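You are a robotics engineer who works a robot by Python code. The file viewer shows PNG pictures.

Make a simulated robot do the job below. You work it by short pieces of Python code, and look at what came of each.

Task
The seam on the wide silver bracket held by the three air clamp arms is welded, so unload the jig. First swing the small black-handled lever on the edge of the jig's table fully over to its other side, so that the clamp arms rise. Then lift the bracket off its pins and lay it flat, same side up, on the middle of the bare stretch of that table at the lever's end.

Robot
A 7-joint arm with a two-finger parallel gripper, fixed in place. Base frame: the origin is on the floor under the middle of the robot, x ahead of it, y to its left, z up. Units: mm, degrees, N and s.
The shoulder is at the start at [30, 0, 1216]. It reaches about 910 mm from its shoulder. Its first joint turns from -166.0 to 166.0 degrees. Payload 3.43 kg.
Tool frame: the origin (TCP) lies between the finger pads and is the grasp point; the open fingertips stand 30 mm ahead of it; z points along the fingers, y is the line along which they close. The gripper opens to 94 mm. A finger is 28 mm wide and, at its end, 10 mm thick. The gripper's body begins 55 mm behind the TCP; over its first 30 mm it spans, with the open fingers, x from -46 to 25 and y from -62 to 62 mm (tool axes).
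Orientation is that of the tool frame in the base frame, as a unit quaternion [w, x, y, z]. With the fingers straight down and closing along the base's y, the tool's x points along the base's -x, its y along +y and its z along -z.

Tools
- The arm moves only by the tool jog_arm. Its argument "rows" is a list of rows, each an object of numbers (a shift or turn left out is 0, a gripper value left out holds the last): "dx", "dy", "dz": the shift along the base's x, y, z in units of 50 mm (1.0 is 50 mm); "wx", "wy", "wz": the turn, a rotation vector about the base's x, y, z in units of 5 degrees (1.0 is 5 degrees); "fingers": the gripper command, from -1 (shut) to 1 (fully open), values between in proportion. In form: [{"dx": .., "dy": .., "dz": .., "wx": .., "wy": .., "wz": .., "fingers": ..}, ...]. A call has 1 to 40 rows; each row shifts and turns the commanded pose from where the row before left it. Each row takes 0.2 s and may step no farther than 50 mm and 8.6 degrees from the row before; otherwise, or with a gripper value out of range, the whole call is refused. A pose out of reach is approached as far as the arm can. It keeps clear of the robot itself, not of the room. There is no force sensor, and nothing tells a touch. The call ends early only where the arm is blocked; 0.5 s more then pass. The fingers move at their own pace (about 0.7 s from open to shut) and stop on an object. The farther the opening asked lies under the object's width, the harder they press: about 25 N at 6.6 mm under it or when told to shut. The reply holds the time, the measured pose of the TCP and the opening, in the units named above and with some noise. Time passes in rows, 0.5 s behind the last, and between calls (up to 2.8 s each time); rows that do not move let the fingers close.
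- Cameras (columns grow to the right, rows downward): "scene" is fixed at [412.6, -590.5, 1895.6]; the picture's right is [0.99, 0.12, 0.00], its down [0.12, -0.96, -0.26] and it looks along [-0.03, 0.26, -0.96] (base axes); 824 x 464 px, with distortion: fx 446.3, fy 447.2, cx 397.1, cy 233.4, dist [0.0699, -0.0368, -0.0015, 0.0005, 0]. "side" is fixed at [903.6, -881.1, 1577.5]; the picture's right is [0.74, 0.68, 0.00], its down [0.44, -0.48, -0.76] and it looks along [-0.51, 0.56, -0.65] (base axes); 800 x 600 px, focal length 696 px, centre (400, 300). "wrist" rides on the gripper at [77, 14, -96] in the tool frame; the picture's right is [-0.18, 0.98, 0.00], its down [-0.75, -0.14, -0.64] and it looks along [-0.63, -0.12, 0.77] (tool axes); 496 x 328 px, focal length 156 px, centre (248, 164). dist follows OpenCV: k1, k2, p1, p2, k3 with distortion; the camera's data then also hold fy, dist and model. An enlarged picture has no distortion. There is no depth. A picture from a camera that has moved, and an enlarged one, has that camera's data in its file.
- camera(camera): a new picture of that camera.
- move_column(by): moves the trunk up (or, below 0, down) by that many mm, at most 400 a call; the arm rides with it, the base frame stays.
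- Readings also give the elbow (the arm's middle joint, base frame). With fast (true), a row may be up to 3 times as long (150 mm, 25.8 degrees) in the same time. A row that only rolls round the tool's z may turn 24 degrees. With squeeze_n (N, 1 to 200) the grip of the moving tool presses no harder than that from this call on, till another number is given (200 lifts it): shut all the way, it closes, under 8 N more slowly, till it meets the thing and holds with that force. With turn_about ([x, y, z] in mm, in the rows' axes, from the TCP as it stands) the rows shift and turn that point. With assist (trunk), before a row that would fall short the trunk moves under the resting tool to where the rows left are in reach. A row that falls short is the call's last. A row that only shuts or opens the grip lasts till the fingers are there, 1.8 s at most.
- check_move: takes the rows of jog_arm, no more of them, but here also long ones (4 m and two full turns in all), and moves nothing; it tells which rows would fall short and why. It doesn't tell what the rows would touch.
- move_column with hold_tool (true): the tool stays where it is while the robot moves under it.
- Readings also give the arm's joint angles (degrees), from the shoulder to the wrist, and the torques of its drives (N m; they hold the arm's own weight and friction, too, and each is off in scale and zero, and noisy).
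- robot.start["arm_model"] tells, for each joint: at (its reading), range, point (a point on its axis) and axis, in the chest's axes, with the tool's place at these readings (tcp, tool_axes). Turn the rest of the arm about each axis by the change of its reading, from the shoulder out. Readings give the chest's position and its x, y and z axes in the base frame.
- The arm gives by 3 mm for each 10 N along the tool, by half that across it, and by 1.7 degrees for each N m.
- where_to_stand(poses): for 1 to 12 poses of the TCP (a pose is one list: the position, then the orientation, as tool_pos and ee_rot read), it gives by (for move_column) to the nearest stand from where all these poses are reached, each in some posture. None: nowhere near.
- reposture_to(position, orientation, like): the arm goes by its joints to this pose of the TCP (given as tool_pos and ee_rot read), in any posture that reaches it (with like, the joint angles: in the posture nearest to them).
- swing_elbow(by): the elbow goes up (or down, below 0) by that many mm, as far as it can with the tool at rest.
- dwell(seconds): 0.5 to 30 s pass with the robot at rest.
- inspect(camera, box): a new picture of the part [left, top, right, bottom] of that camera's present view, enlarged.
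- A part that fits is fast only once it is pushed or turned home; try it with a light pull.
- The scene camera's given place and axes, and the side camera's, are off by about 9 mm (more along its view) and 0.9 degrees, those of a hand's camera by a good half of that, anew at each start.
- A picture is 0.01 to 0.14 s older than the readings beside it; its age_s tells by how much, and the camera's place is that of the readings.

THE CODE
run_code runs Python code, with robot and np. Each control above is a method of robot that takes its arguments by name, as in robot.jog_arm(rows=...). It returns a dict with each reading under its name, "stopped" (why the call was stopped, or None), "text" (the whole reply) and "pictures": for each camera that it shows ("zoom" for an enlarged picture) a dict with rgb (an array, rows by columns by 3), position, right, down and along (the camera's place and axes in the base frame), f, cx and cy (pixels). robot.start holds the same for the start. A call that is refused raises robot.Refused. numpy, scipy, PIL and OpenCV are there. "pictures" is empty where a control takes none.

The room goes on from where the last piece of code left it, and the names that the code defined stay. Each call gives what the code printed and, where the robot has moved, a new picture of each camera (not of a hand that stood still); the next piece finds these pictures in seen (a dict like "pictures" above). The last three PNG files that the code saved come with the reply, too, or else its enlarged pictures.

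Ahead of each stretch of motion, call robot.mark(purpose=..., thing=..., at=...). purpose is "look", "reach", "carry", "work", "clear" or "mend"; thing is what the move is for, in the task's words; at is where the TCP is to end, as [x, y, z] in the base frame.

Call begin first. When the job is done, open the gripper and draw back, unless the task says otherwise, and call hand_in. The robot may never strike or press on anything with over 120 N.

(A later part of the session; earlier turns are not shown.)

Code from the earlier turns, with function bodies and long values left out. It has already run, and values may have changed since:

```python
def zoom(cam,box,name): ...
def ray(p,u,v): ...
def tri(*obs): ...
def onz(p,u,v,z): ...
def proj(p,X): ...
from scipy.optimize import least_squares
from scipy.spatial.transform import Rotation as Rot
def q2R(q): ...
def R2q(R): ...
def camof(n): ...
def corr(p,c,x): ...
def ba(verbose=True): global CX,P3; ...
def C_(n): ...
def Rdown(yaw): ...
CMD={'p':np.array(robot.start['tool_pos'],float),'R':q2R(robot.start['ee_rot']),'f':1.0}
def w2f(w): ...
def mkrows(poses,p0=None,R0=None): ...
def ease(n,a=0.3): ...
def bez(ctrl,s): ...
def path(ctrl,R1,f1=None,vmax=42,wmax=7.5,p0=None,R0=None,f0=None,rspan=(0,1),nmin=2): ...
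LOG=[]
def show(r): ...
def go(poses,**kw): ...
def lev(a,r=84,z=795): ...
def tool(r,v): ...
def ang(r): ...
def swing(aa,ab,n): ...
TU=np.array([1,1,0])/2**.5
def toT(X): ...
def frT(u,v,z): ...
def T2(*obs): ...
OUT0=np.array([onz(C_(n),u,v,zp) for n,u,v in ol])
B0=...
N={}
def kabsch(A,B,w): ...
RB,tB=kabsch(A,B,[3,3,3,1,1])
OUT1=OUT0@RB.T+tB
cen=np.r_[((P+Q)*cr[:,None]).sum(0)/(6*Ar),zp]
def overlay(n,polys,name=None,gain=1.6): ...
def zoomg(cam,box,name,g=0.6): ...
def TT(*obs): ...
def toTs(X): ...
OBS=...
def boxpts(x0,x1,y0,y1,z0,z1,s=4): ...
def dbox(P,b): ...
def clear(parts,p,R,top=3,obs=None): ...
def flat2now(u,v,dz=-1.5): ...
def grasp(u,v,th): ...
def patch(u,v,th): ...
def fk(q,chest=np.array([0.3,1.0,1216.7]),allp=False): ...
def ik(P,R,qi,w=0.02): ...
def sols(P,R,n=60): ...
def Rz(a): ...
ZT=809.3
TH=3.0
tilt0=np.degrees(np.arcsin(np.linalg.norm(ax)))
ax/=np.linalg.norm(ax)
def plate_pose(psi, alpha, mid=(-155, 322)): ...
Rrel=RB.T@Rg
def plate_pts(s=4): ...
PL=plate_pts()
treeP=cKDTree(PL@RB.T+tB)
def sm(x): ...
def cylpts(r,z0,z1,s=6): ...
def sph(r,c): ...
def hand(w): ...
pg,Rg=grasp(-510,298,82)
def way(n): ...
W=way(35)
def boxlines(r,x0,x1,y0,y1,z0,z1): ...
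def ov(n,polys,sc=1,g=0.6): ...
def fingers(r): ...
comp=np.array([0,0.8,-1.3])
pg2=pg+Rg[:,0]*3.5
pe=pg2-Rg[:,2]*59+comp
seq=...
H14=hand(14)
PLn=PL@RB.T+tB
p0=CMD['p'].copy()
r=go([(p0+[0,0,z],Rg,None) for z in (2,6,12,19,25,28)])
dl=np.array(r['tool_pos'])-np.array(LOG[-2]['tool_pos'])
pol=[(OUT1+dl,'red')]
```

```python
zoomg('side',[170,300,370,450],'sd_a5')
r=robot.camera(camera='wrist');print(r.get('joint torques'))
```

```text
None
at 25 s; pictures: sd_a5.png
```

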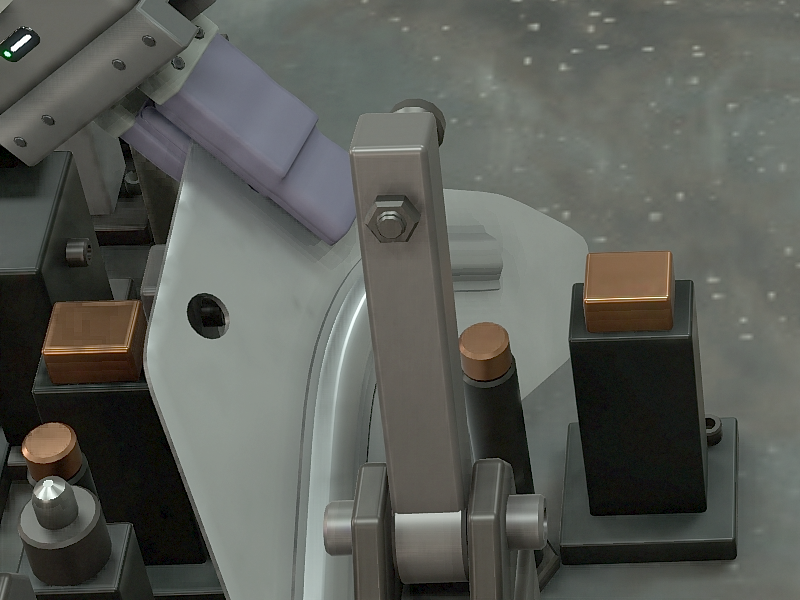

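```python
FE=dict(B0);FE['hole2']=RB.T@(N['hole2'][0]-tB);FE['corner2']=RB.T@(N['corner2'][0]-tB);FE['tailR']=RB.T@(N['tailR'][0]-tB)
FE['tail']=RB.T@(N['tail'][0]-tB);FE['tip']=B0['tip']
def fitpose(obs,R0,t0):
    def f(x):
        R=Rot.from_rotvec(x[:3]).as_matrix()@R0;c=R0@cen+t0+x[3:]
        return np.concatenate([(proj(C_(n),R@(FE[k]-cen)+c)-[u,v])*w for k,n,u,v,w in obs])
    s=least_squares(f,np.zeros(6));R=Rot.from_rotvec(s.x[:3]).as_matrix()@R0;c=R0@cen+t0+s.x[3:]
    print('res',s.fun.round(1));return R,c-R@cen
def report(R,t,r):
    Rt=q2R(r['ee_rot']);p=np.array(r['tool_pos'])
    Rr=Rt.T@R;rel0=Rg.T@RB
    print('turn in tool axes',np.degrees(Rot.from_matrix(Rr@rel0.T).as_rotvec()).round(1),'COM tool',(Rt.T@(R@cen+t-p)).round(1))
    print('TCP on plate',toT(R.T@(p-t)).round(1),'corner in tool',(Rt.T@(R@B0['corner']+t-p)).round(1))
    o=toTs(OUT0@R.T+t);print('lowest',o[np.argmin(o[:,2])].round(1),'tilt',np.degrees(np.arccos(R[2,2])).round(1))
    print(clear({'p':PL},t,R,4))
R1,t1=fitpose([('hole2','sc_a5',324,437,1),('hole2','sd_a5',208,316,1),('tack1','sc_a5',421,331,1),('tack2','sc_a6',447,165,1),('tack2','sd_a6',358,200,1),('tail','sc_a6',536,404,.7),('tail','sd_a6',223,507,.7),('tip','sc_a5',399,41,.4),('tailR','sd_a6',357,468,.4)],RB,tB)
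report(R1,t1,LOG[-1])
print(toTs(OUT0@R1.T+t1).round(0).tolist())
```

```text
res [-0.1 -0.7 -0.5 -0.8 -0.6  0.4 -1.2  0.7 -0.1  0.8  1.8 -1.   0.7  0.4
  2.1 -0.8 -1.  -0. ]
turn in tool axes [ 0.3 -5.2  0.8] COM tool [68.8 -1.2 69.7]
TCP on plate [-510.7  303.9  927.6] corner in tool [ -6.5  -1.9 -29.1]
lowest [-411.8  556.4  825.8] tilt 45.1
[(-2.9, 'p', 'clampR'), (4.6, 'p', 'rodR'), (6.3, 'p', 'cylR'), (12.1, 'p', 'armR')]
[[-359.0, 271.0, 858.0], [-356.0, 273.0, 855.0], [-356.0, 290.0, 850.0], [-358.0, 308.0, 846.0], [-360.0, 316.0, 846.0], [-372.0, 335.0, 852.0], [-385.0, 360.0, 858.0], [-392.0, 377.0, 859.0], [-401.0, 405.0, 860.0], [-403.0, 437.0, 852.0], [-404.0, 443.0, 852.0], [-407.0, 502.0, 837.0], [-410.0, 545.0, 827.0], [-412.0, 556.0, 826.0], [-416.0, 562.0, 828.0], [-440.0, 580.0, 846.0], [-444.0, 580.0, 849.0], [-445.0, 578.0, 851.0], [-444.0, 546.0, 860.0], [-443.0, 507.0, 871.0], [-444.0, 477.0, 880.0], [-446.0, 469.0, 884.0], [-460.0, 441.0, 905.0], [-474.0, 412.0, 927.0], [-479.0, 400.0, 936.0], [-480.0, 391.0, 939.0], [-477.0, 347.0, 949.0], [-473.0, 308.0, 957.0], [-472.0, 302.0, 957.0], [-468.0, 300.0, 954.0], [-448.0, 299.0, 935.0], [-428.0, 297.0, 916.0], [-420.0, 295.0, 910.0], [-404.0, 285.0, 898.0], [-387.0, 274.0, 884.0], [-376.0, 272.0, 874.0]]
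at 25 s; pictures: none, as the robot has not moved
```

```python
rc=LOG[-2];rn=LOG[-1]
def rel(R,t,r): Rt=q2R(r['ee_rot']);return Rt.T@R,Rt.T@(t-np.array(r['tool_pos']))
Ra,ta=rel(RB,tB,rc);Rb,tb=rel(R1,t1,rn)
D=Rb@Ra.T;dt=tb-D@ta
A=(np.eye(3)-D)[np.ix_([0,2],[0,2])];print('pivot x,z',np.linalg.solve(A,dt[[0,2]]))
OBS.pop('clampR');OBS.pop('clampM')
OBS.update({'colR':(-401,-357,468,528,985),'boltsR':(-410,-348,481,520,977),'baseR':(-418,-340,461,534,821.5),'bR1':(-414.5,-404,465,475,831),'bR2':(-414.5,-404,519,529,831),
 'colM':(-529,-485,497,557,985),'boltsM':(-538,-476,510,550,977),'baseM':(-546,-468,490,563,831)})
def dbox(P,b):
    zl=b[5] if len(b)>5 else 0
    d=np.stack([np.maximum(b[0]-P[:,0],P[:,0]-b[1]),np.maximum(b[2]-P[:,1],P[:,1]-b[3]),np.maximum(P[:,2]-b[4],zl-P[:,2])],1)
    return np.linalg.norm(np.maximum(d,0),axis=1)+np.minimum(d.max(1),0)
OBS['boltsR']=OBS['boltsR']+(930,);OBS['boltsM']=OBS['boltsM']+(930,)
print(clear({'p':PL},t1,R1,4))
PT=PL@Rb.T+tb;PTs=PT[::3];piv=np.array([8,0,-14.])
def slipped(g,P=None):
    P=PTs if P is None else P
    return (P-piv)@Rot.from_euler('y',-g,degrees=True).as_matrix().T+piv
H8=hand(8)
def worst(P,R,gs=range(0,50,4)):
    out=[]
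    for g in gs:
        Q=slipped(g)
        if (Q@R.T+P)[:,2].min()<ZT and g>0: break
        c=clear({'p':Q},P,R,1)[0];out.append((c[0],g,c[2]))
    return min(out),out[0][0],out[-1][1]
def toolR(tilt,yaw,pitch=0):
    # steepen about the foot line, then yaw
    return Rz(yaw)@Rot.from_rotvec(-ax*np.radians(tilt-tilt0)).as_matrix()@Rg@Rot.from_euler('y',pitch,degrees=True).as_matrix()
print(toT(CMD['p']))
for z in (950,970,1000,1040,1090):
    best=[]
    for tilt in (45.5,55,65,75):
        if tilt>45.5+(z-933)*0.5: continue
        for yaw in (0,-5,-10,5,10,15):
            for u in (-490,-480,-470,-460,-450):
                P=frT(u,310,z);R=toolR(tilt,yaw)
                w=worst(P,R,range(0,50,8))
                best.append((w[0][0],tilt,yaw,u,w))
    best.sort(reverse=True)
    for b in best[:4]: print(z,b,clear(H8,frT(b[3],310,z),toolR(b[1],b[2]),1))
```

```text
pivot x,z [ 16.0588463  -25.17420424]
[(-0.9, 'p', 'bR2'), (4.6, 'p', 'rodR'), (5.3, 'p', 'colR'), (6.3, 'p', 'cylR')]
[-454.06540506  312.46353634  933.10057668]
950 (-1.1, 45.5, -5, -470, ((-1.1, 0, 'cylM'), -1.1, 8)) [(7.3, 'fl', 'grey')]
950 (-2.3, 45.5, 0, -480, ((-2.3, 8, 'bR2'), -1.1, 8)) [(3.2, 'fl', 'grey')]
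950 (-2.5, 45.5, 0, -470, ((-2.5, 8, 'bR2'), 6.2, 8)) [(8.5, 'fl', 'grey')]
950 (-2.5, 45.5, -5, -460, ((-2.5, 8, 'bR2'), 5.9, 8)) [(12.6, 'body', 'w2')]
970 (5.7, 55, 0, -470, ((5.7, 0, 'armM'), 5.7, 8)) [(21.1, 'fl', 'grey')]
970 (3.9, 55, -5, -450, ((3.9, 8, 'baseR'), 4.7, 8)) [(30.6, 'fl', 'grey')]
970 (-1.4, 55, 5, -480, ((-1.4, 8, 'baseR'), 4.6, 8)) [(20.8, 'fl', 'grey')]
970 (-1.4, 55, 0, -460, ((-1.4, 8, 'baseR'), 15.1, 8)) [(24.9, 'fl', 'grey')]
1000 (17.4, 75, 10, -460, ((17.4, 8, 'baseR'), 25.2, 8)) [(6.2, 'cam', 'armM')]
1000 (15.2, 75, 10, -470, ((15.2, 0, 'cylM'), 15.2, 8)) [(6.2, 'cam', 'armM')]
1000 (13.2, 75, 15, -480, ((13.2, 8, 'grey'), 13.6, 8)) [(2.8, 'cam', 'armM')]
1000 (13.2, 75, 5, -450, ((13.2, 0, 'cylM'), 13.2, 8)) [(10.4, 'cam', 'armM')]
1040 (10.3, 75, 15, -480, ((10.3, 24, 'baseR'), 16.2, 24)) [(25.7, 'cam', 'armM')]
1040 (8.5, 75, 10, -470, ((8.5, 0, 'boltsM'), 8.5, 24)) [(28.0, 'cam', 'armM')]
1040 (6.4, 75, 15, -490, ((6.4, 0, 'armM'), 6.4, 24)) [(25.9, 'cam', 'armM')]
1040 (3.8, 75, 5, -450, ((3.8, 24, 'baseR'), 7.6, 24)) [(30.6, 'cam', 'armM')]
1090 (16.9, 75, 15, -470, ((16.9, 24, 'colR'), 25.6, 48)) [(64.6, 'cam', 'armM')]
1090 (16.2, 75, 15, -480, ((16.2, 0, 'armM'), 16.2, 48)) [(65.5, 'cam', 'armM')]
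1090 (14.1, 75, 10, -460, ((14.1, 48, 'rodR'), 18.8, 48)) [(66.6, 'cam', 'armM')]
1090 (9.3, 75, 10, -470, ((9.3, 0, 'boltsM'), 9.3, 48)) [(67.1, 'cam', 'armM')]
at 25 s; pictures: none, as the robot has not moved
```

```python
piv=np.array([14,0,-22.])
from scipy.interpolate import PchipInterpolator as PC
def keypath(keys,n,a=0.25):
    K=np.array(keys,float);d=np.r_[0,np.cumsum(np.linalg.norm(np.diff(K[:,:3],axis=0),axis=1)+2.0*np.linalg.norm(np.diff(K[:,3:],axis=0),axis=1))]
    f=PC(d/d[-1],K);return f(ease(n,a))
keys=[(-454.07,312.46,933.1,45.54,0),(-462,310,950,51,0),(-463,304,972,60,3),(-462,296,1000,70,9),(-466,288,1040,76,14),(-462,278,1100,78,15)]
KP=keypath(keys,14)
P1=[(frT(*k[:3]),toolR(k[3],k[4]),None) for k in KP]
q=np.array(LOG[-1]['joint angles'],float)
for (P,R,_),k in zip(P1,KP):
    q,e=ik(P,R,q)
    print(k.round(0),worst(P,R,range(0,50,3)),clear(H8,P,R,1),q.round(0),round(e,1))
print(robot.check_move(rows=mkrows(P1))['text'])
```

```text
[-456.  312.  937.   47.    0.] ((-2.7, 3, 'bR2'), -1.0, 3) [(6.8, 'fl', 'grey')] [ 65.  77. -26.  56.  69.  81. 134.] 0.0
[-460.  311.  944.   49.    0.] ((-7.9, 6, 'baseR'), 7.1, 6) [(10.4, 'fl', 'grey')] [ 64.  76. -27.  57.  68.  81. 134.] 0.0
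[-462.  309.  954.   53.    0.] ((-3.0, 6, 'baseR'), 11.2, 6) [(14.1, 'fl', 'grey')] [ 62.  74. -29.  60.  66.  79. 134.] 0.0
[-463.  306.  965.   57.    2.] ((-4.3, 9, 'baseR'), 15.1, 9) [(20.3, 'fl', 'grey')] [ 59.  72. -32.  62.  64.  78. 134.] 0.0
[-463.  303.  976.   62.    4.] ((0.7, 9, 'baseR'), 19.1, 9) [(29.8, 'cam', 'armM')] [ 57.  70. -34.  64.  61.  76. 134.] 0.0
[-462.  299.  987.   66.    6.] ((-1.2, 12, 'baseR'), 23.6, 12) [(23.2, 'cam', 'armM')] [ 54.  68. -36.  66.  59.  75. 133.] 0.0
[-462.  296.  999.   70.    9.] ((-2.4, 15, 'baseR'), 28.1, 15) [(22.0, 'cam', 'armM')] [ 52.  66. -38.  67.  56.  74. 132.] 0.0
[-463.  293. 1013.   73.   11.] ((-0.9, 18, 'baseR'), 28.3, 18) [(23.9, 'cam', 'armM')] [ 50.  64. -40.  69.  54.  73. 131.] 0.0
[-465.  290. 1029.   75.   13.] ((5.1, 24, 'baseR'), 25.8, 24) [(34.2, 'cam', 'armM')] [ 49.  63. -41.  70.  52.  73. 130.] 0.0
[-466.  287. 1045.   76.   14.] ((15.7, 24, 'bR1'), 26.6, 33) [(47.6, 'cam', 'armM')] [ 48.  61. -42.  71.  50.  74. 130.] 0.0
[-465.  284. 1064.   77.   15.] ((26.3, 21, 'colR'), 27.5, 48) [(62.3, 'cam', 'armM')] [ 47.  59. -43.  72.  49.  74. 130.] 0.0
[-464.  281. 1081.   78.   15.] ((25.9, 3, 'boltsR'), 27.2, 48) [(76.2, 'cam', 'armM')] [ 46.  57. -44.  72.  48.  75. 131.] 0.0
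[-463.  279. 1094.   78.   15.] ((22.6, 6, 'boltsR'), 26.1, 48) [(86.5, 'cam', 'armM')] [ 45.  56. -45.  73.  47.  76. 131.] 0.0
[-462.  278. 1100.   78.   15.] ((20.8, 6, 'boltsR'), 25.3, 48) [(92.1, 'cam', 'armM')] [ 45.  55. -45.  73.  47.  76. 131.] 0.0
every row is in reach
at 25 s; pictures: scene, wrist, side
```

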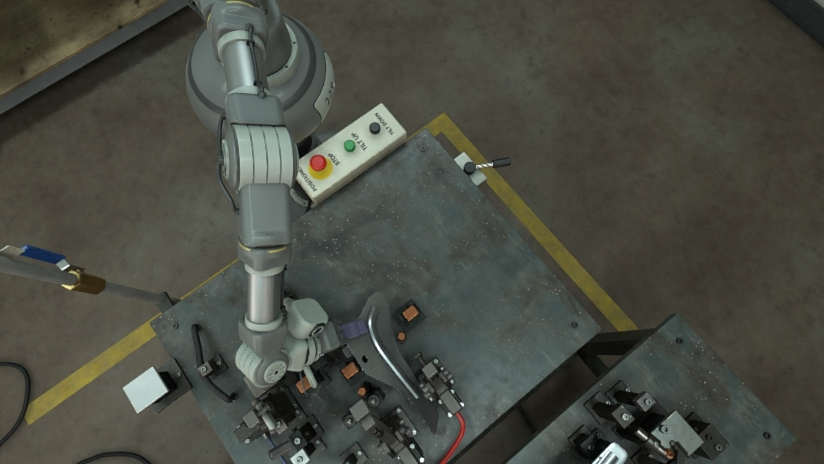

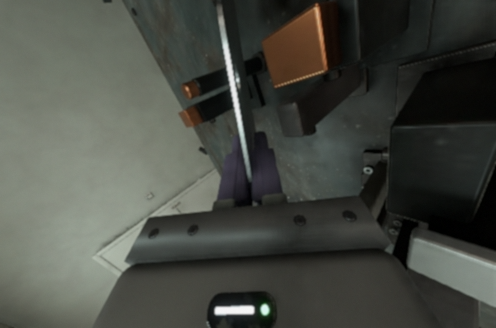

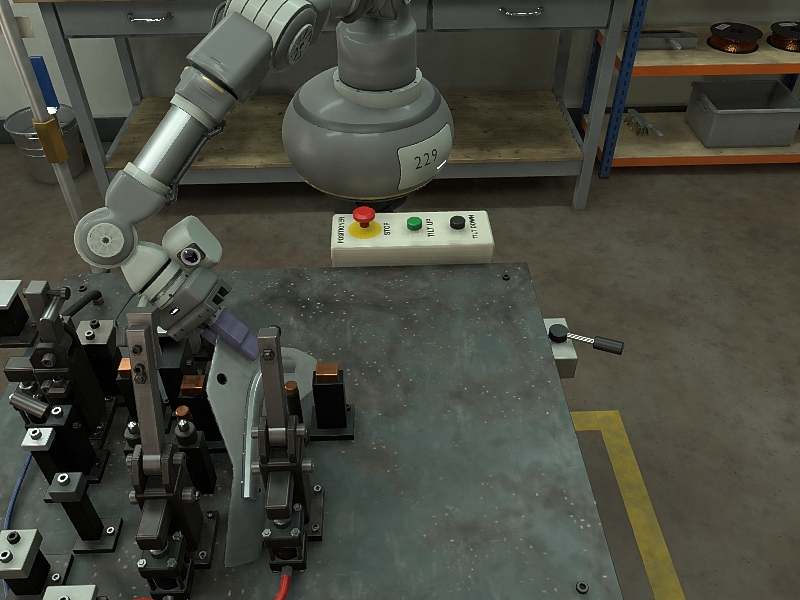

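```python
keys=[(-454.07,312.46,933.1,45.54,0),(-466,311,946,50.5,0.5),(-472,305,970,60,3.5),(-473,296,1005,71,10)]
KP=keypath(keys,9)
P1=[(frT(*k[:3]),toolR(k[3],k[4]),None) for k in KP]
for (P,R,_),k in zip(P1,KP): print(k.round(0),worst(P,R,range(0,50,2)),clear(H8,P,R,1))
robot.mark(purpose='carry',thing='wide silver bracket',at=frT(-160,226,905).round(1).tolist())
r=go(P1)
Rn=q2R(r['ee_rot']);pn=np.array(r['tool_pos'])
zoomg('side',[110,250,390,600],'sd_a7');zoomg('scene',[290,270,480,464],'sc_a7');zoomg('wrist',[150,0,350,220],'wr_a7')
pol=[((OUT0@Rb.T+tb)@Rn.T+pn,'red')]
ov('sd_a7',pol);ov('sc_a7',pol);ov('wr_a7',pol,2)
```

```text
[-458.  312.  936.   47.    0.] ((-4.9, 4, 'baseR'), 0.3, 4) [(6.1, 'fl', 'grey')]
[-464.  311.  943.   49.    0.] ((-8.8, 6, 'baseR'), 9.8, 6) [(7.2, 'fl', 'grey')]
[-468.  310.  952.   53.    1.] ((0.8, 6, 'baseR'), 6.3, 6) [(8.4, 'fl', 'grey')]
[-471.  307.  962.   57.    2.] ((3.6, 8, 'baseR'), 8.0, 8) [(14.3, 'fl', 'grey')]
[-472.  305.  972.   61.    4.] ((9.2, 8, 'baseR'), 10.3, 8) [(24.2, 'fl', 'grey')]
[-473.  302.  982.   64.    5.] ((9.5, 10, 'baseR'), 12.3, 10) [(30.5, 'cam', 'armM')]
[-473.  299.  992.   67.    7.] ((9.7, 12, 'baseR'), 15.2, 12) [(24.8, 'cam', 'armM')]
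[-473.  297. 1001.   70.    9.] ((9.3, 14, 'baseR'), 17.9, 14) [(21.7, 'cam', 'armM')]
[-473.  296. 1005.   71.   10.] ((7.8, 16, 'baseR'), 19.1, 16) [(21.0, 'cam', 'armM')]
t 27.2 stopped None pos [277.8, -552.1, 1006.8] cmd [ 278.8 -552.4 1005. ] roterr [ 0.16 -0.08  0.03] w 7.6
 q [52.7, 65.4, -38.2, 66.2, 54.3, 74.9, 132.1] tau [-1.52, -30.07, -5.92, -5.21, 0.57, 0.59, -0.02] elbow [219.8, -286.2, 1337.3] chest [0.2, -0.7, 1213.4]
at 27 s; pictures: scene, wrist, side, sd_a7.png, sc_a7.png, wr_a7.png
```

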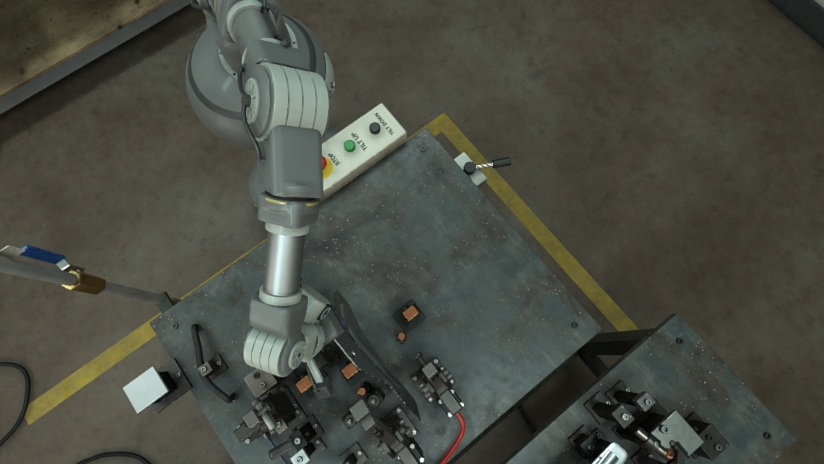

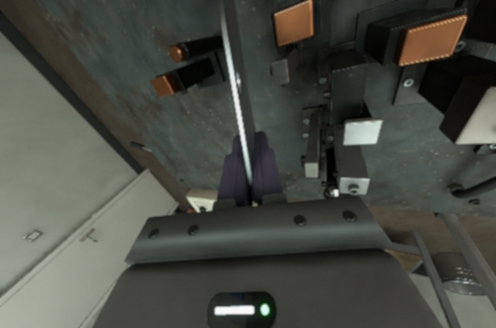

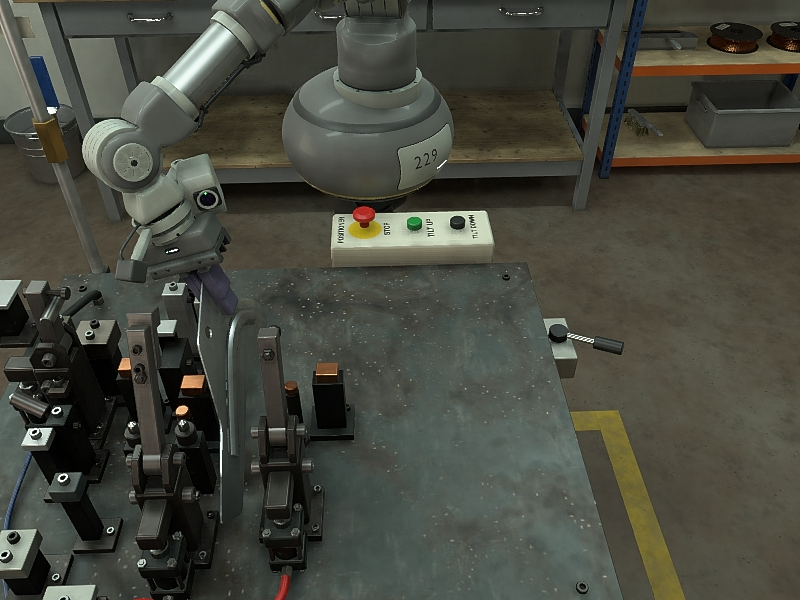

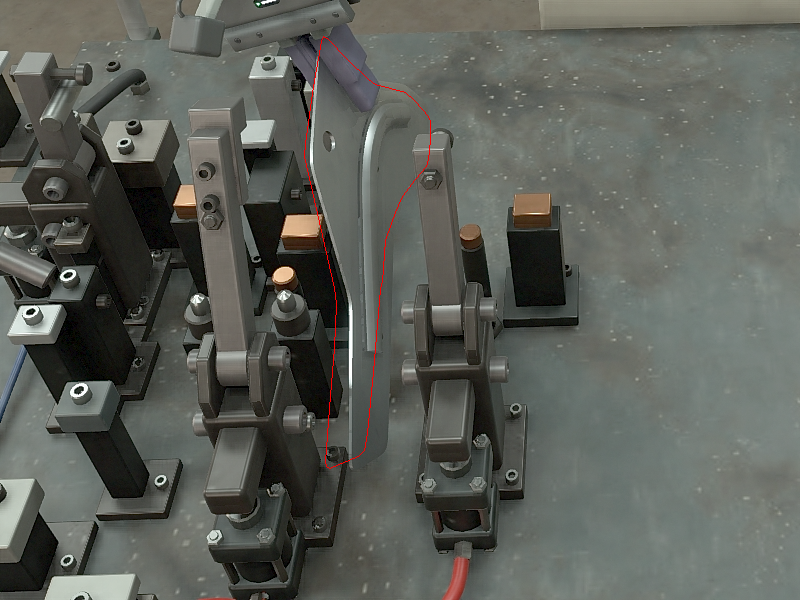

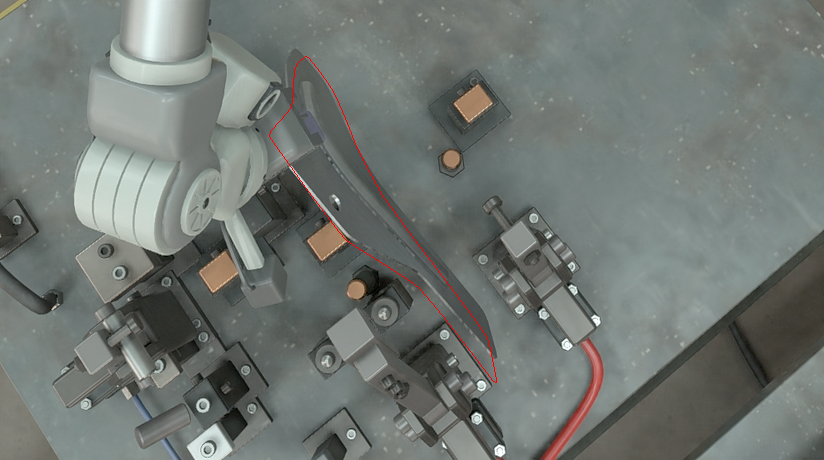

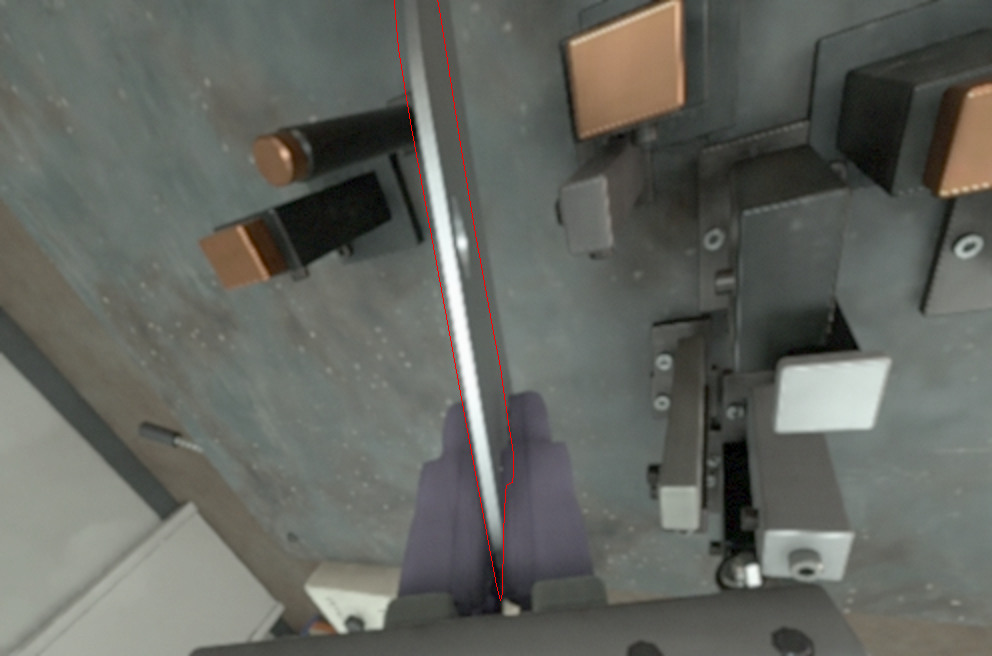

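```python
def fit_inplane(obs,r,R0,t0):
    Rn=q2R(r['ee_rot']);pn=np.array(r['tool_pos'])
    return fitpose(obs,Rn@R0,Rn@t0+pn)
R2,t2=fit_inplane([('hole2','sc_a7',335,203,1),('hole2','sd_a7',329,141,1),('tail','sd_a7',352,467,.7),('tail','sc_a7',495,361,.5),('tip','sc_a7',295,49,.5),('tack2','sd_a7',379,341,1),('corner2','sd_a7',311,163,.5),('corner2','sc_a7',351,238,.5)],LOG[-1],Rb,tb)
report(R2,t2,LOG[-1])
```

```text
res [ 0.3 -0.1 -0.7  1.4 -0.7  2.2  0.8 -0.6  0.6  1.  -0.  -2.8  0.8 -0.7
 -0.6 -1.3]
turn in tool axes [ -0.2 -10.3  -0.2] COM tool [62.8  0.1 77.7]
TCP on plate [-512.6  302.7  929.6] corner in tool [ -3.4  -0.  -27.5]
lowest [-437.2  507.2  841.7] tilt 71.0
[(21.2, 'p', 'grey'), (23.7, 'p', 'pinb'), (23.9, 'p', 'armM'), (28.6, 'p', 'baseR')]
at 27 s; pictures: none, as the robot has not moved
```

```python
Rc,tc=rel(R2,t2,LOG[-1]);PT=PL@Rc.T+tc;PTs=PT[::3];piv=np.array([5,0,-14.])
PHI=48.;PSI=0.
Rp,tp=plate_pose(PSI,PHI,mid=(-152,322))
Rfin=toolR(PHI,PSI)
# where the TCP sits on the plate now
pfin=Rp@(R2.T@(np.array(LOG[-1]['tool_pos'])-t2))+tp
print('final',toT(pfin).round(1),np.degrees(Rot.from_matrix((Rp@Rrel)@Rfin.T).magnitude()))
low=((PT@Rfin.T+pfin)[:,2].min()-ZT);print('tail below table at final',low)
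back=(18-low)/-Rfin[2,2];ph=pfin-Rfin[:,2]*back;print(back,toT(ph))
hT=toT(ph)
keys=[(-473,296,1005,71,10),(-468,262,1060,73,13),(-448,185,1115,72,12),(-385,148,1120,68,9),(-300,160,1085,61,5),(-235,198,1015,53,1),(hT[0],hT[1],hT[2],PHI,PSI)]
KP=keypath(keys,24,0.22)
P2=[(frT(*k[:3]),toolR(k[3],k[4]),None) for k in KP]
q=np.array(LOG[-1]['joint angles'],float)
for (P,R,_),k in zip(P2,KP):
    q,e=ik(P,R,q)
    print(k.round(0),worst(P,R,range(0,41,5)),clear(H8,P,R,1),q.round(0),round(e,1),round((PT@R.T+P)[:,2].min()-ZT))
rows=mkrows(P2);print(max(np.linalg.norm([r['dx'],r['dy'],r['dz']])*50 for r in rows))
print(robot.check_move(rows=rows)['text'])
```

```text
final [-147.8  231.3  911.5] 1.2159066301652255e-14
tail below table at final -28.454821269040394
62.51231415882544 [-188.14260366  220.32200282  957.92671145]
[-473.  294. 1011.   71.   10.] ((6.1, 10, 'baseR'), 22.9, 10) [(23.4, 'cam', 'armM')] [ 52.  65. -38.  67.  54.  75. 132.] 0.0 36
[-472.  289. 1021.   72.   11.] ((2.3, 15, 'baseR'), 25.9, 15) [(31.0, 'cam', 'armM')] [ 52.  64. -39.  68.  53.  75. 131.] 0.0 46
[-471.  281. 1035.   72.   12.] ((7.4, 15, 'bR1'), 30.7, 20) [(45.2, 'cam', 'armM')] [ 51.  61. -40.  71.  52.  75. 130.] 0.0 59
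[-469.  269. 1052.   73.   13.] ((15.1, 30, 'rodR'), 28.8, 30) [(64.7, 'cam', 'armM')] [ 49.  58. -41.  74.  51.  75. 128.] 0.0 75
[-466.  252. 1071.   73.   13.] ((13.9, 30, 'rodR'), 24.8, 40) [(89.8, 'cam', 'armM')] [ 48.  55. -42.  79.  50.  74. 127.] 0.0 94
[-462.  228. 1090.   73.   13.] ((13.8, 25, 'rodR'), 24.4, 40) [(114.3, 'fl', 'w2')] [ 46.  50. -43.  85.  48.  74. 125.] 0.0 114
[-456.  204. 1107.   72.   12.] ((13.0, 20, 'rodR'), 26.8, 40) [(132.3, 'fl', 'w2')] [ 45.  46. -45.  91.  47.  73. 124.] 0.0 131
[-448.  184. 1115.   72.   12.] ((10.5, 15, 'rodR'), 24.7, 40) [(145.7, 'fl', 'w2')] [ 43.  43. -46.  95.  46.  72. 123.] 0.0 139
[-431.  168. 1118.   71.   11.] ((9.3, 15, 'rodR'), 16.8, 40) [(159.0, 'fl', 'w2')] [ 41.  40. -46. 101.  46.  70. 123.] 0.0 143
[-407.  153. 1119.   69.   10.] ((-0.1, 15, 'cuR'), 22.6, 40) [(177.2, 'fl', 'w2')] [ 38.  37. -46. 106.  47.  69. 124.] 0.0 146
[-383.  148. 1120.   68.    9.] ((1.8, 15, 'cuR'), 28.1, 40) [(193.6, 'fl', 'w2')] [ 36.  35. -46. 109.  48.  67. 125.] 0.0 149
[-360.  149. 1116.   66.    8.] ((11.2, 15, 'cuR'), 29.5, 40) [(205.8, 'fl', 'w2')] [ 34.  34. -45. 111.  50.  66. 126.] 0.0 146
[-337.  152. 1106.   64.    7.] ((28.7, 10, 'cuR'), 30.9, 40) [(204.1, 'cam', 'armR')] [ 33.  34. -43. 113.  53.  65. 127.] 0.0 139
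[-315.  157. 1094.   62.    6.] ((45.3, 0, 'cuR'), 45.3, 40) [(194.5, 'cam', 'armR')] [ 32.  35. -41. 114.  57.  64. 127.] 0.0 130
[-296.  161. 1082.   61.    5.] ((58.6, 0, 'cuR'), 58.6, 40) [(185.4, 'cam', 'armR')] [ 32.  36. -39. 115.  61.  63. 126.] 0.0 120
[-279.  169. 1068.   59.    4.] ((67.6, 0, 'cuR'), 67.6, 40) [(173.9, 'cam', 'armR')] [ 32.  38. -37. 115.  65.  62. 125.] 0.0 109
[-264.  178. 1051.   57.    3.] ((75.8, 0, 'cuR'), 75.8, 40) [(161.2, 'cam', 'armR')] [ 33.  40. -35. 115.  69.  61. 124.] 0.0 95
[-250.  189. 1033.   55.    2.] ((86.0, 0, 'cuR'), 86.0, 40) [(149.9, 'cam', 'armR')] [ 33.  43. -32. 114.  73.  61. 123.] 0.0 80
[-2.350e+02  1.980e+02  1.015e+03  5.300e+01  1.000e+00] ((94.1, 0, 'cuR'), 94.1, 30) [(142.8, 'cam', 'armR')] [ 34.  46. -30. 113.  77.  60. 122.] 0.0 66
[-220.  205.  998.   51.    1.] ((101.1, 0, 'cuR'), 101.1, 20) [(139.5, 'cam', 'cuR')] [ 34.  49. -28. 112.  81.  60. 120.] 0.0 51
[-208.  211.  983.   50.    0.] ((106.6, 0, 'cuR'), 106.6, 15) [(123.0, 'cam', 'cuR')] [ 34.  51. -26. 110.  83.  60. 119.] 0.0 39
[-198.  216.  971.   49.    0.] ((110.9, 0, 'cuR'), 110.9, 10) [(111.2, 'cam', 'cuR')] [ 34.  53. -24. 109.  86.  59. 118.] 0.0 29
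[-192.  219.  963.   48.    0.] ((114.0, 0, 'cuR'), 114.0, 5) [(103.5, 'cam', 'cuR')] [ 35.  54. -24. 109.  87.  59. 117.] 0.0 22
[-188.  220.  958.   48.   -0.] ((116.0, 0, 'cuR'), 116.0, 5) [(99.1, 'cam', 'cuR')] [ 35.  55. -23. 108.  88.  59. 117.] 0.0 18
30.863092330063946
every row is in reach
at 27 s; pictures: scene, wrist, side
```

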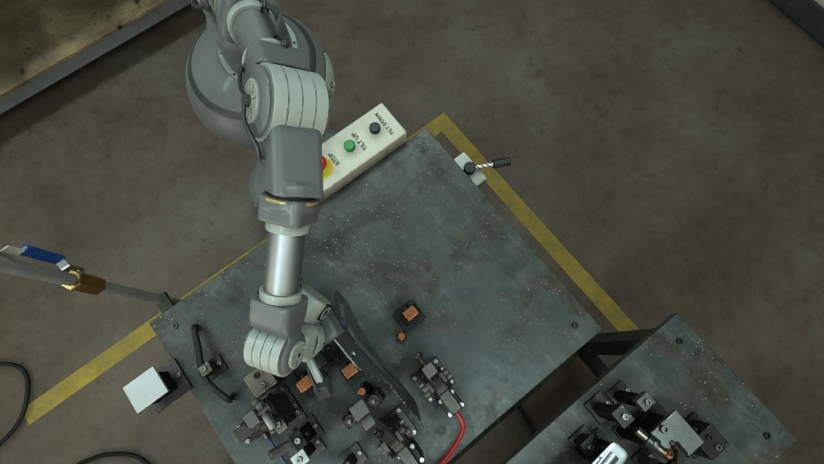

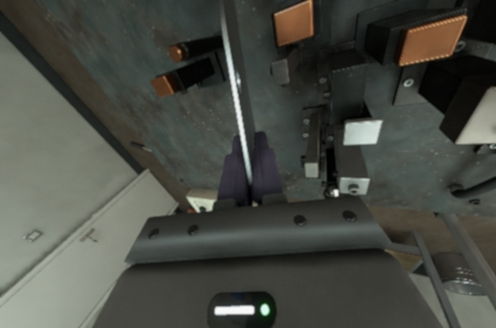

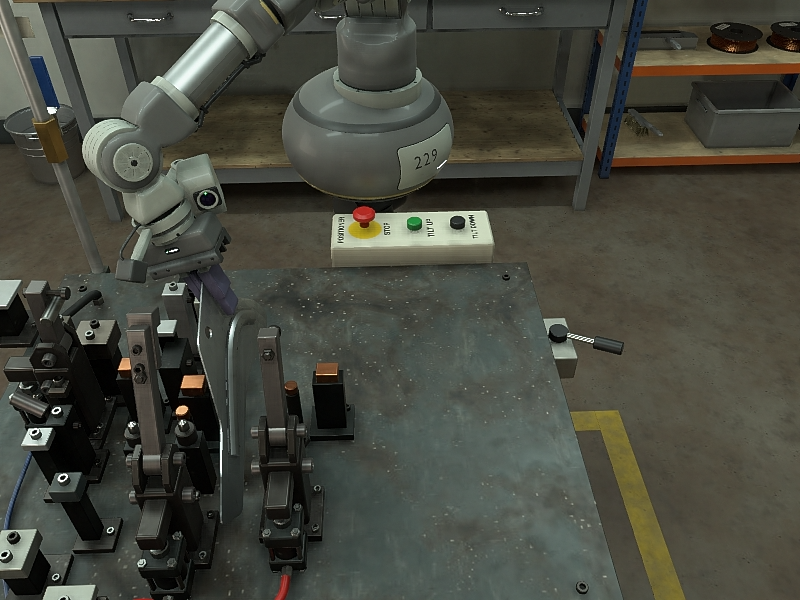

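```python
back=(28-low)/-Rfin[2,2];ph=pfin-Rfin[:,2]*back;hT=toT(ph)
keys=[(-473,296,1005,71,10),(-470,270,1065,73,13),(-450,200,1140,72,12),(-385,160,1160,68,9),(-300,168,1120,61,5),(-238,200,1040,53,1),(hT[0],hT[1],hT[2],PHI,PSI)]
KP=keypath(keys,25,0.25)
P2=[(frT(*k[:3]),toolR(k[3],k[4]),None) for k in KP]
print([worst(P,R,range(0,41,5))[0] for P,R,_ in P2])
robot.mark(purpose='carry',thing='wide silver bracket',at=pfin.round(1).tolist())
r=go(P2)
Rn=q2R(r['ee_rot']);pn=np.array(r['tool_pos'])
zoomg('side',[330,230,590,520],'sd_a8');zoomg('scene',[380,190,600,370],'sc_a8');zoomg('wrist',[150,0,350,220],'wr_a8')
pol=[((OUT0@Rc.T+tc)@Rn.T+pn,'red')]
ov('sd_a8',pol);ov('sc_a8',pol);ov('wr_a8',pol,2)
```

```text
[(6.3, 10, 'baseR'), (2.8, 15, 'baseR'), (4.1, 20, 'baseR'), (15.8, 30, 'rodR'), (14.0, 35, 'rodR'), (14.0, 30, 'rodR'), (12.8, 25, 'rodR'), (9.9, 20, 'rodR'), (15.6, 20, 'rodR'), (5.5, 0, 'armR'), (14.0, 0, 'armR'), (22.8, 0, 'armR'), (41.0, 20, 'cuR'), (57.0, 15, 'cuR'), (70.9, 5, 'cuR'), (81.6, 0, 'cuR'), (88.2, 0, 'cuR'), (91.8, 0, 'cuR'), (96.9, 0, 'cuR'), (104.1, 0, 'cuR'), (106.2, 0, 'cuR'), (107.9, 0, 'cuR'), (109.2, 0, 'cuR'), (110.3, 0, 'cuR'), (111.1, 0, 'cuR')]
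t 32.7 stopped None pos [418.9, -302.9, 971.4] cmd [ 418.9 -301.9  967.9] roterr [-0.02  0.24 -0.31] w 7.6
 q [33.5, 52.9, -25.7, 109.4, 86.7, 60.9, 118.1] tau [-1.31, -24.22, -3.22, -3.48, 0.74, 1.46, -0.13] elbow [280.0, -184.8, 1406.2] chest [0.3, -0.5, 1213.4]
at 33 s; pictures: scene, wrist, side, sd_a8.png, sc_a8.png, wr_a8.png
```

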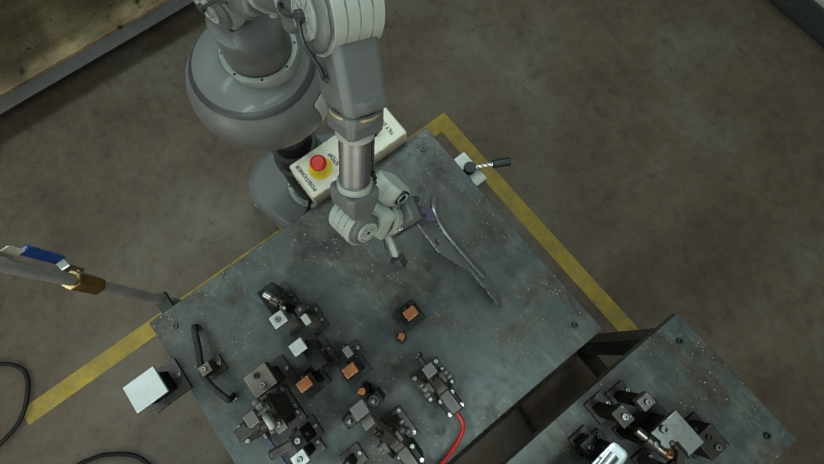

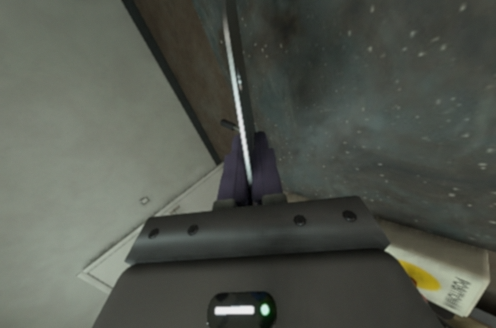

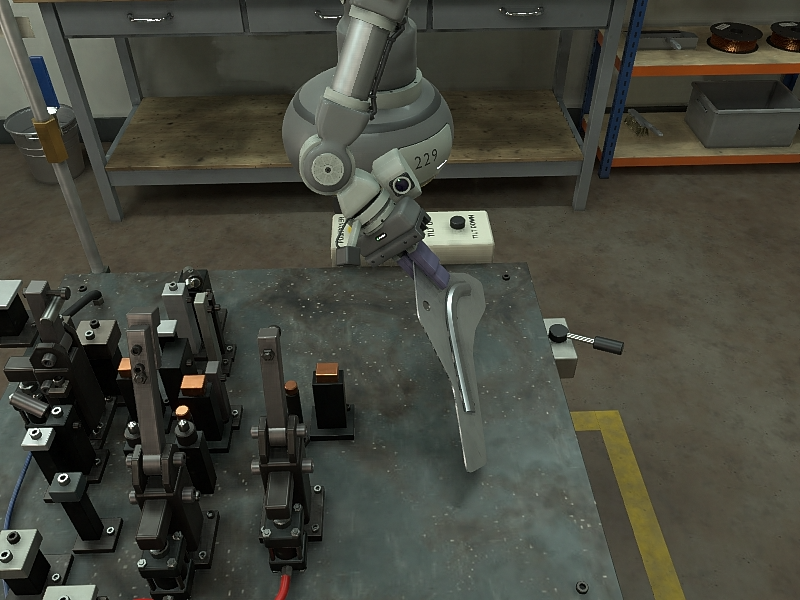

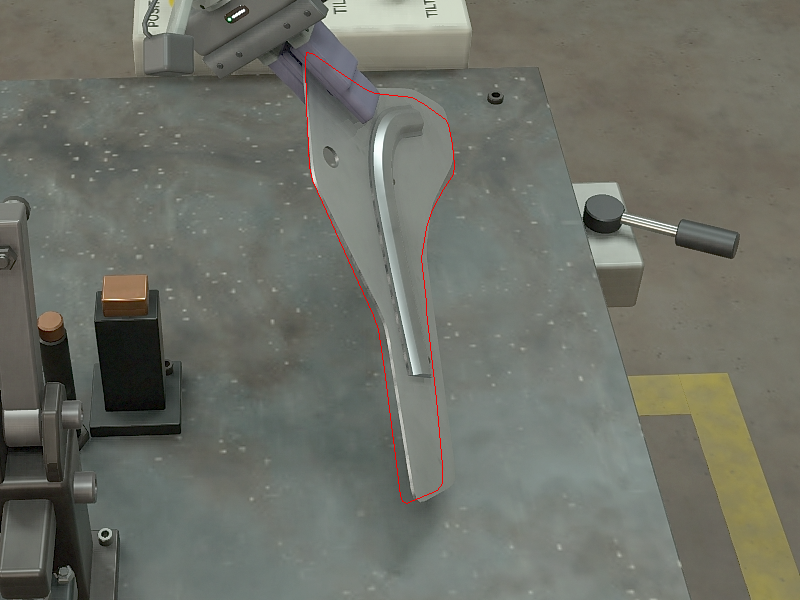

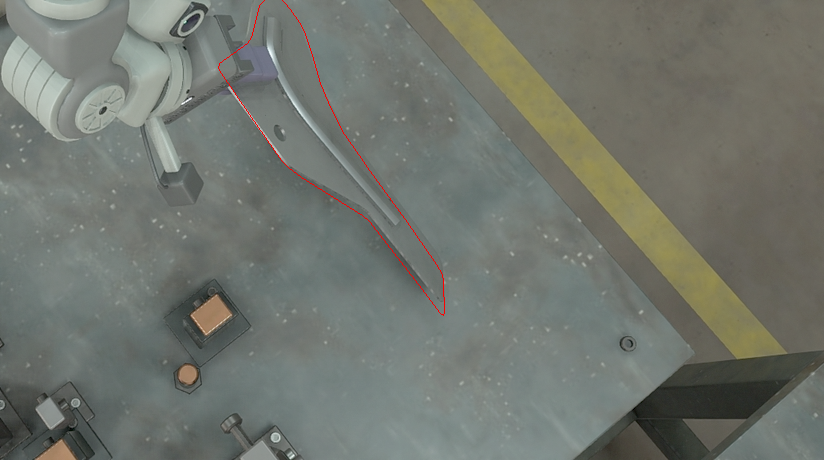

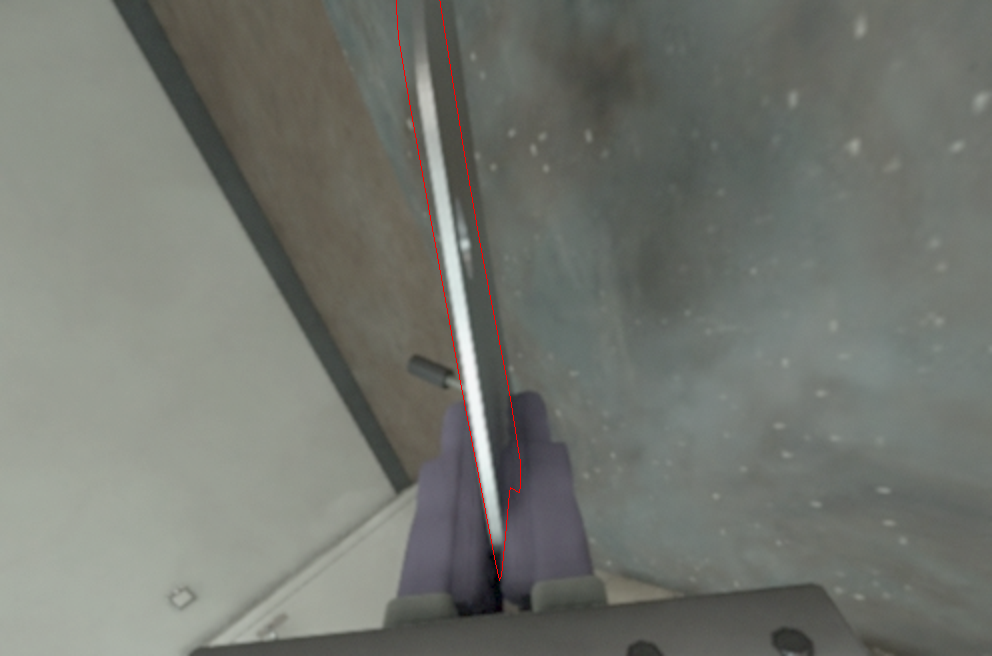

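```python
R3,t3=fit_inplane([('hole2','sc_a8',279.5,133,1),('hole2','sd_a8',331,157,1),('tail','sd_a8',416,500,.7),('tail','sc_a8',444,309,.5),('tack1','sd_a8',394,182,.7),('corner2','sd_a8',313,178,.5),('corner2','sc_a8',287,164,.5),('tip','sd_a8',447,112,.3),('r2R','sd_a8',432,376,.5)],LOG[-1],Rc,tc)
report(R3,t3,LOG[-1])
Rd_,td_=rel(R3,t3,LOG[-1])
def foot(P,R,Rr,tr):
    o=(OUT0-[0,0,TH])@Rr.T+tr;o=o@R.T+P
    return o[:8,2].min()-ZT,o[10:18,2].min()-ZT
print('head,tail height',foot(np.array(LOG[-1]['tool_pos']),q2R(LOG[-1]['ee_rot']),Rd_,td_))
for pv in ([5,0,-14.],[14,0,-22.],[0,0,-10]):
    pv=np.array(pv,float)
    for g in (10,12,13,14):
        G=Rot.from_euler('y',g,degrees=True).as_matrix()
        print(pv,g,np.round(foot(pfin,Rfin,G@Rd_,G@(td_-pv)+pv),1))
```

```text
res [-0.2  0.4 -0.6 -0.7 -0.6 -0.1  0.4 -1.9  0.3  0.8  0.6 -0.5  0.4  0.4
  0.6  0.2  0.3  1.1]
turn in tool axes [  1.6 -12.4   0.3] COM tool [58.5 -0.9 80.1]
TCP on plate [-513.2  304.   930.3] corner in tool [ -3.8   1.5 -27.4]
lowest [-134.3  444.4  836.9] tilt 46.7
[(111.8, 'p', 'cuR'), (151.2, 'p', 'cuRb'), (172.5, 'p', 'rodR'), (178.0, 'p', 'baseR')]
head,tail height (np.float64(68.29859783799498), np.float64(25.521213759193188))
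[  5.   0. -14.] 10 [ 4.1 -6.3]
[  5.   0. -14.] 12 [ 3.4 -0.4]
[  5.   0. -14.] 13 [3.1 2.7]
[  5.   0. -14.] 14 [2.8 5.7]
[ 14.   0. -22.] 10 [ 3.  -7.4]
[ 14.   0. -22.] 12 [ 2.1 -1.6]
[ 14.   0. -22.] 13 [1.7 1.3]
[ 14.   0. -22.] 14 [1.4 4.3]
[  0.   0. -10.] 10 [ 4.7 -5.7]
[  0.   0. -10.] 12 [4.1 0.4]
[  0.   0. -10.] 13 [3.8 3.4]
[  0.   0. -10.] 14 [3.6 6.5]
at 33 s; pictures: none, as the robot has not moved
```

```python
p0=CMD['p'].copy();pend=pfin+[0,0.8,-4.5]
robot.mark(purpose='carry',thing='wide silver bracket',at=pfin.round(1).tolist())
fr=[0.07,0.19,0.30,0.40,0.51,0.62,0.73,0.83,0.91,0.97,1.0]
r=go([(p0+(pend-p0)*e,Rfin,None) for e in fr])
Rn=q2R(r['ee_rot']);pn=np.array(r['tool_pos'])
zoomg('side',[330,230,590,520],'sd_a9');zoomg('scene',[400,180,600,350],'sc_a9');zoomg('wrist',[150,0,350,220],'wr_a9')
pol=[(OUT0@Rp.T+tp,'red')]
ov('sd_a9',pol);ov('sc_a9',pol);ov('wr_a9',pol,2)
```

```text
t 35.5 stopped None pos [463.2, -276.7, 908.6] cmd [ 463.1 -275.9  907. ] roterr [-0.22 -0.03 -0.05] w 7.7
 q [30.5, 61.5, -21.6, 104.1, 95.0, 57.3, 115.9] tau [-0.74, -23.36, -3.43, -2.33, 0.34, 0.89, 0.47] elbow [313.6, -183.2, 1358.3] chest [-0.7, 1.1, 1215.2]
at 36 s; pictures: scene, wrist, side, sd_a9.png, sc_a9.png, wr_a9.png
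```

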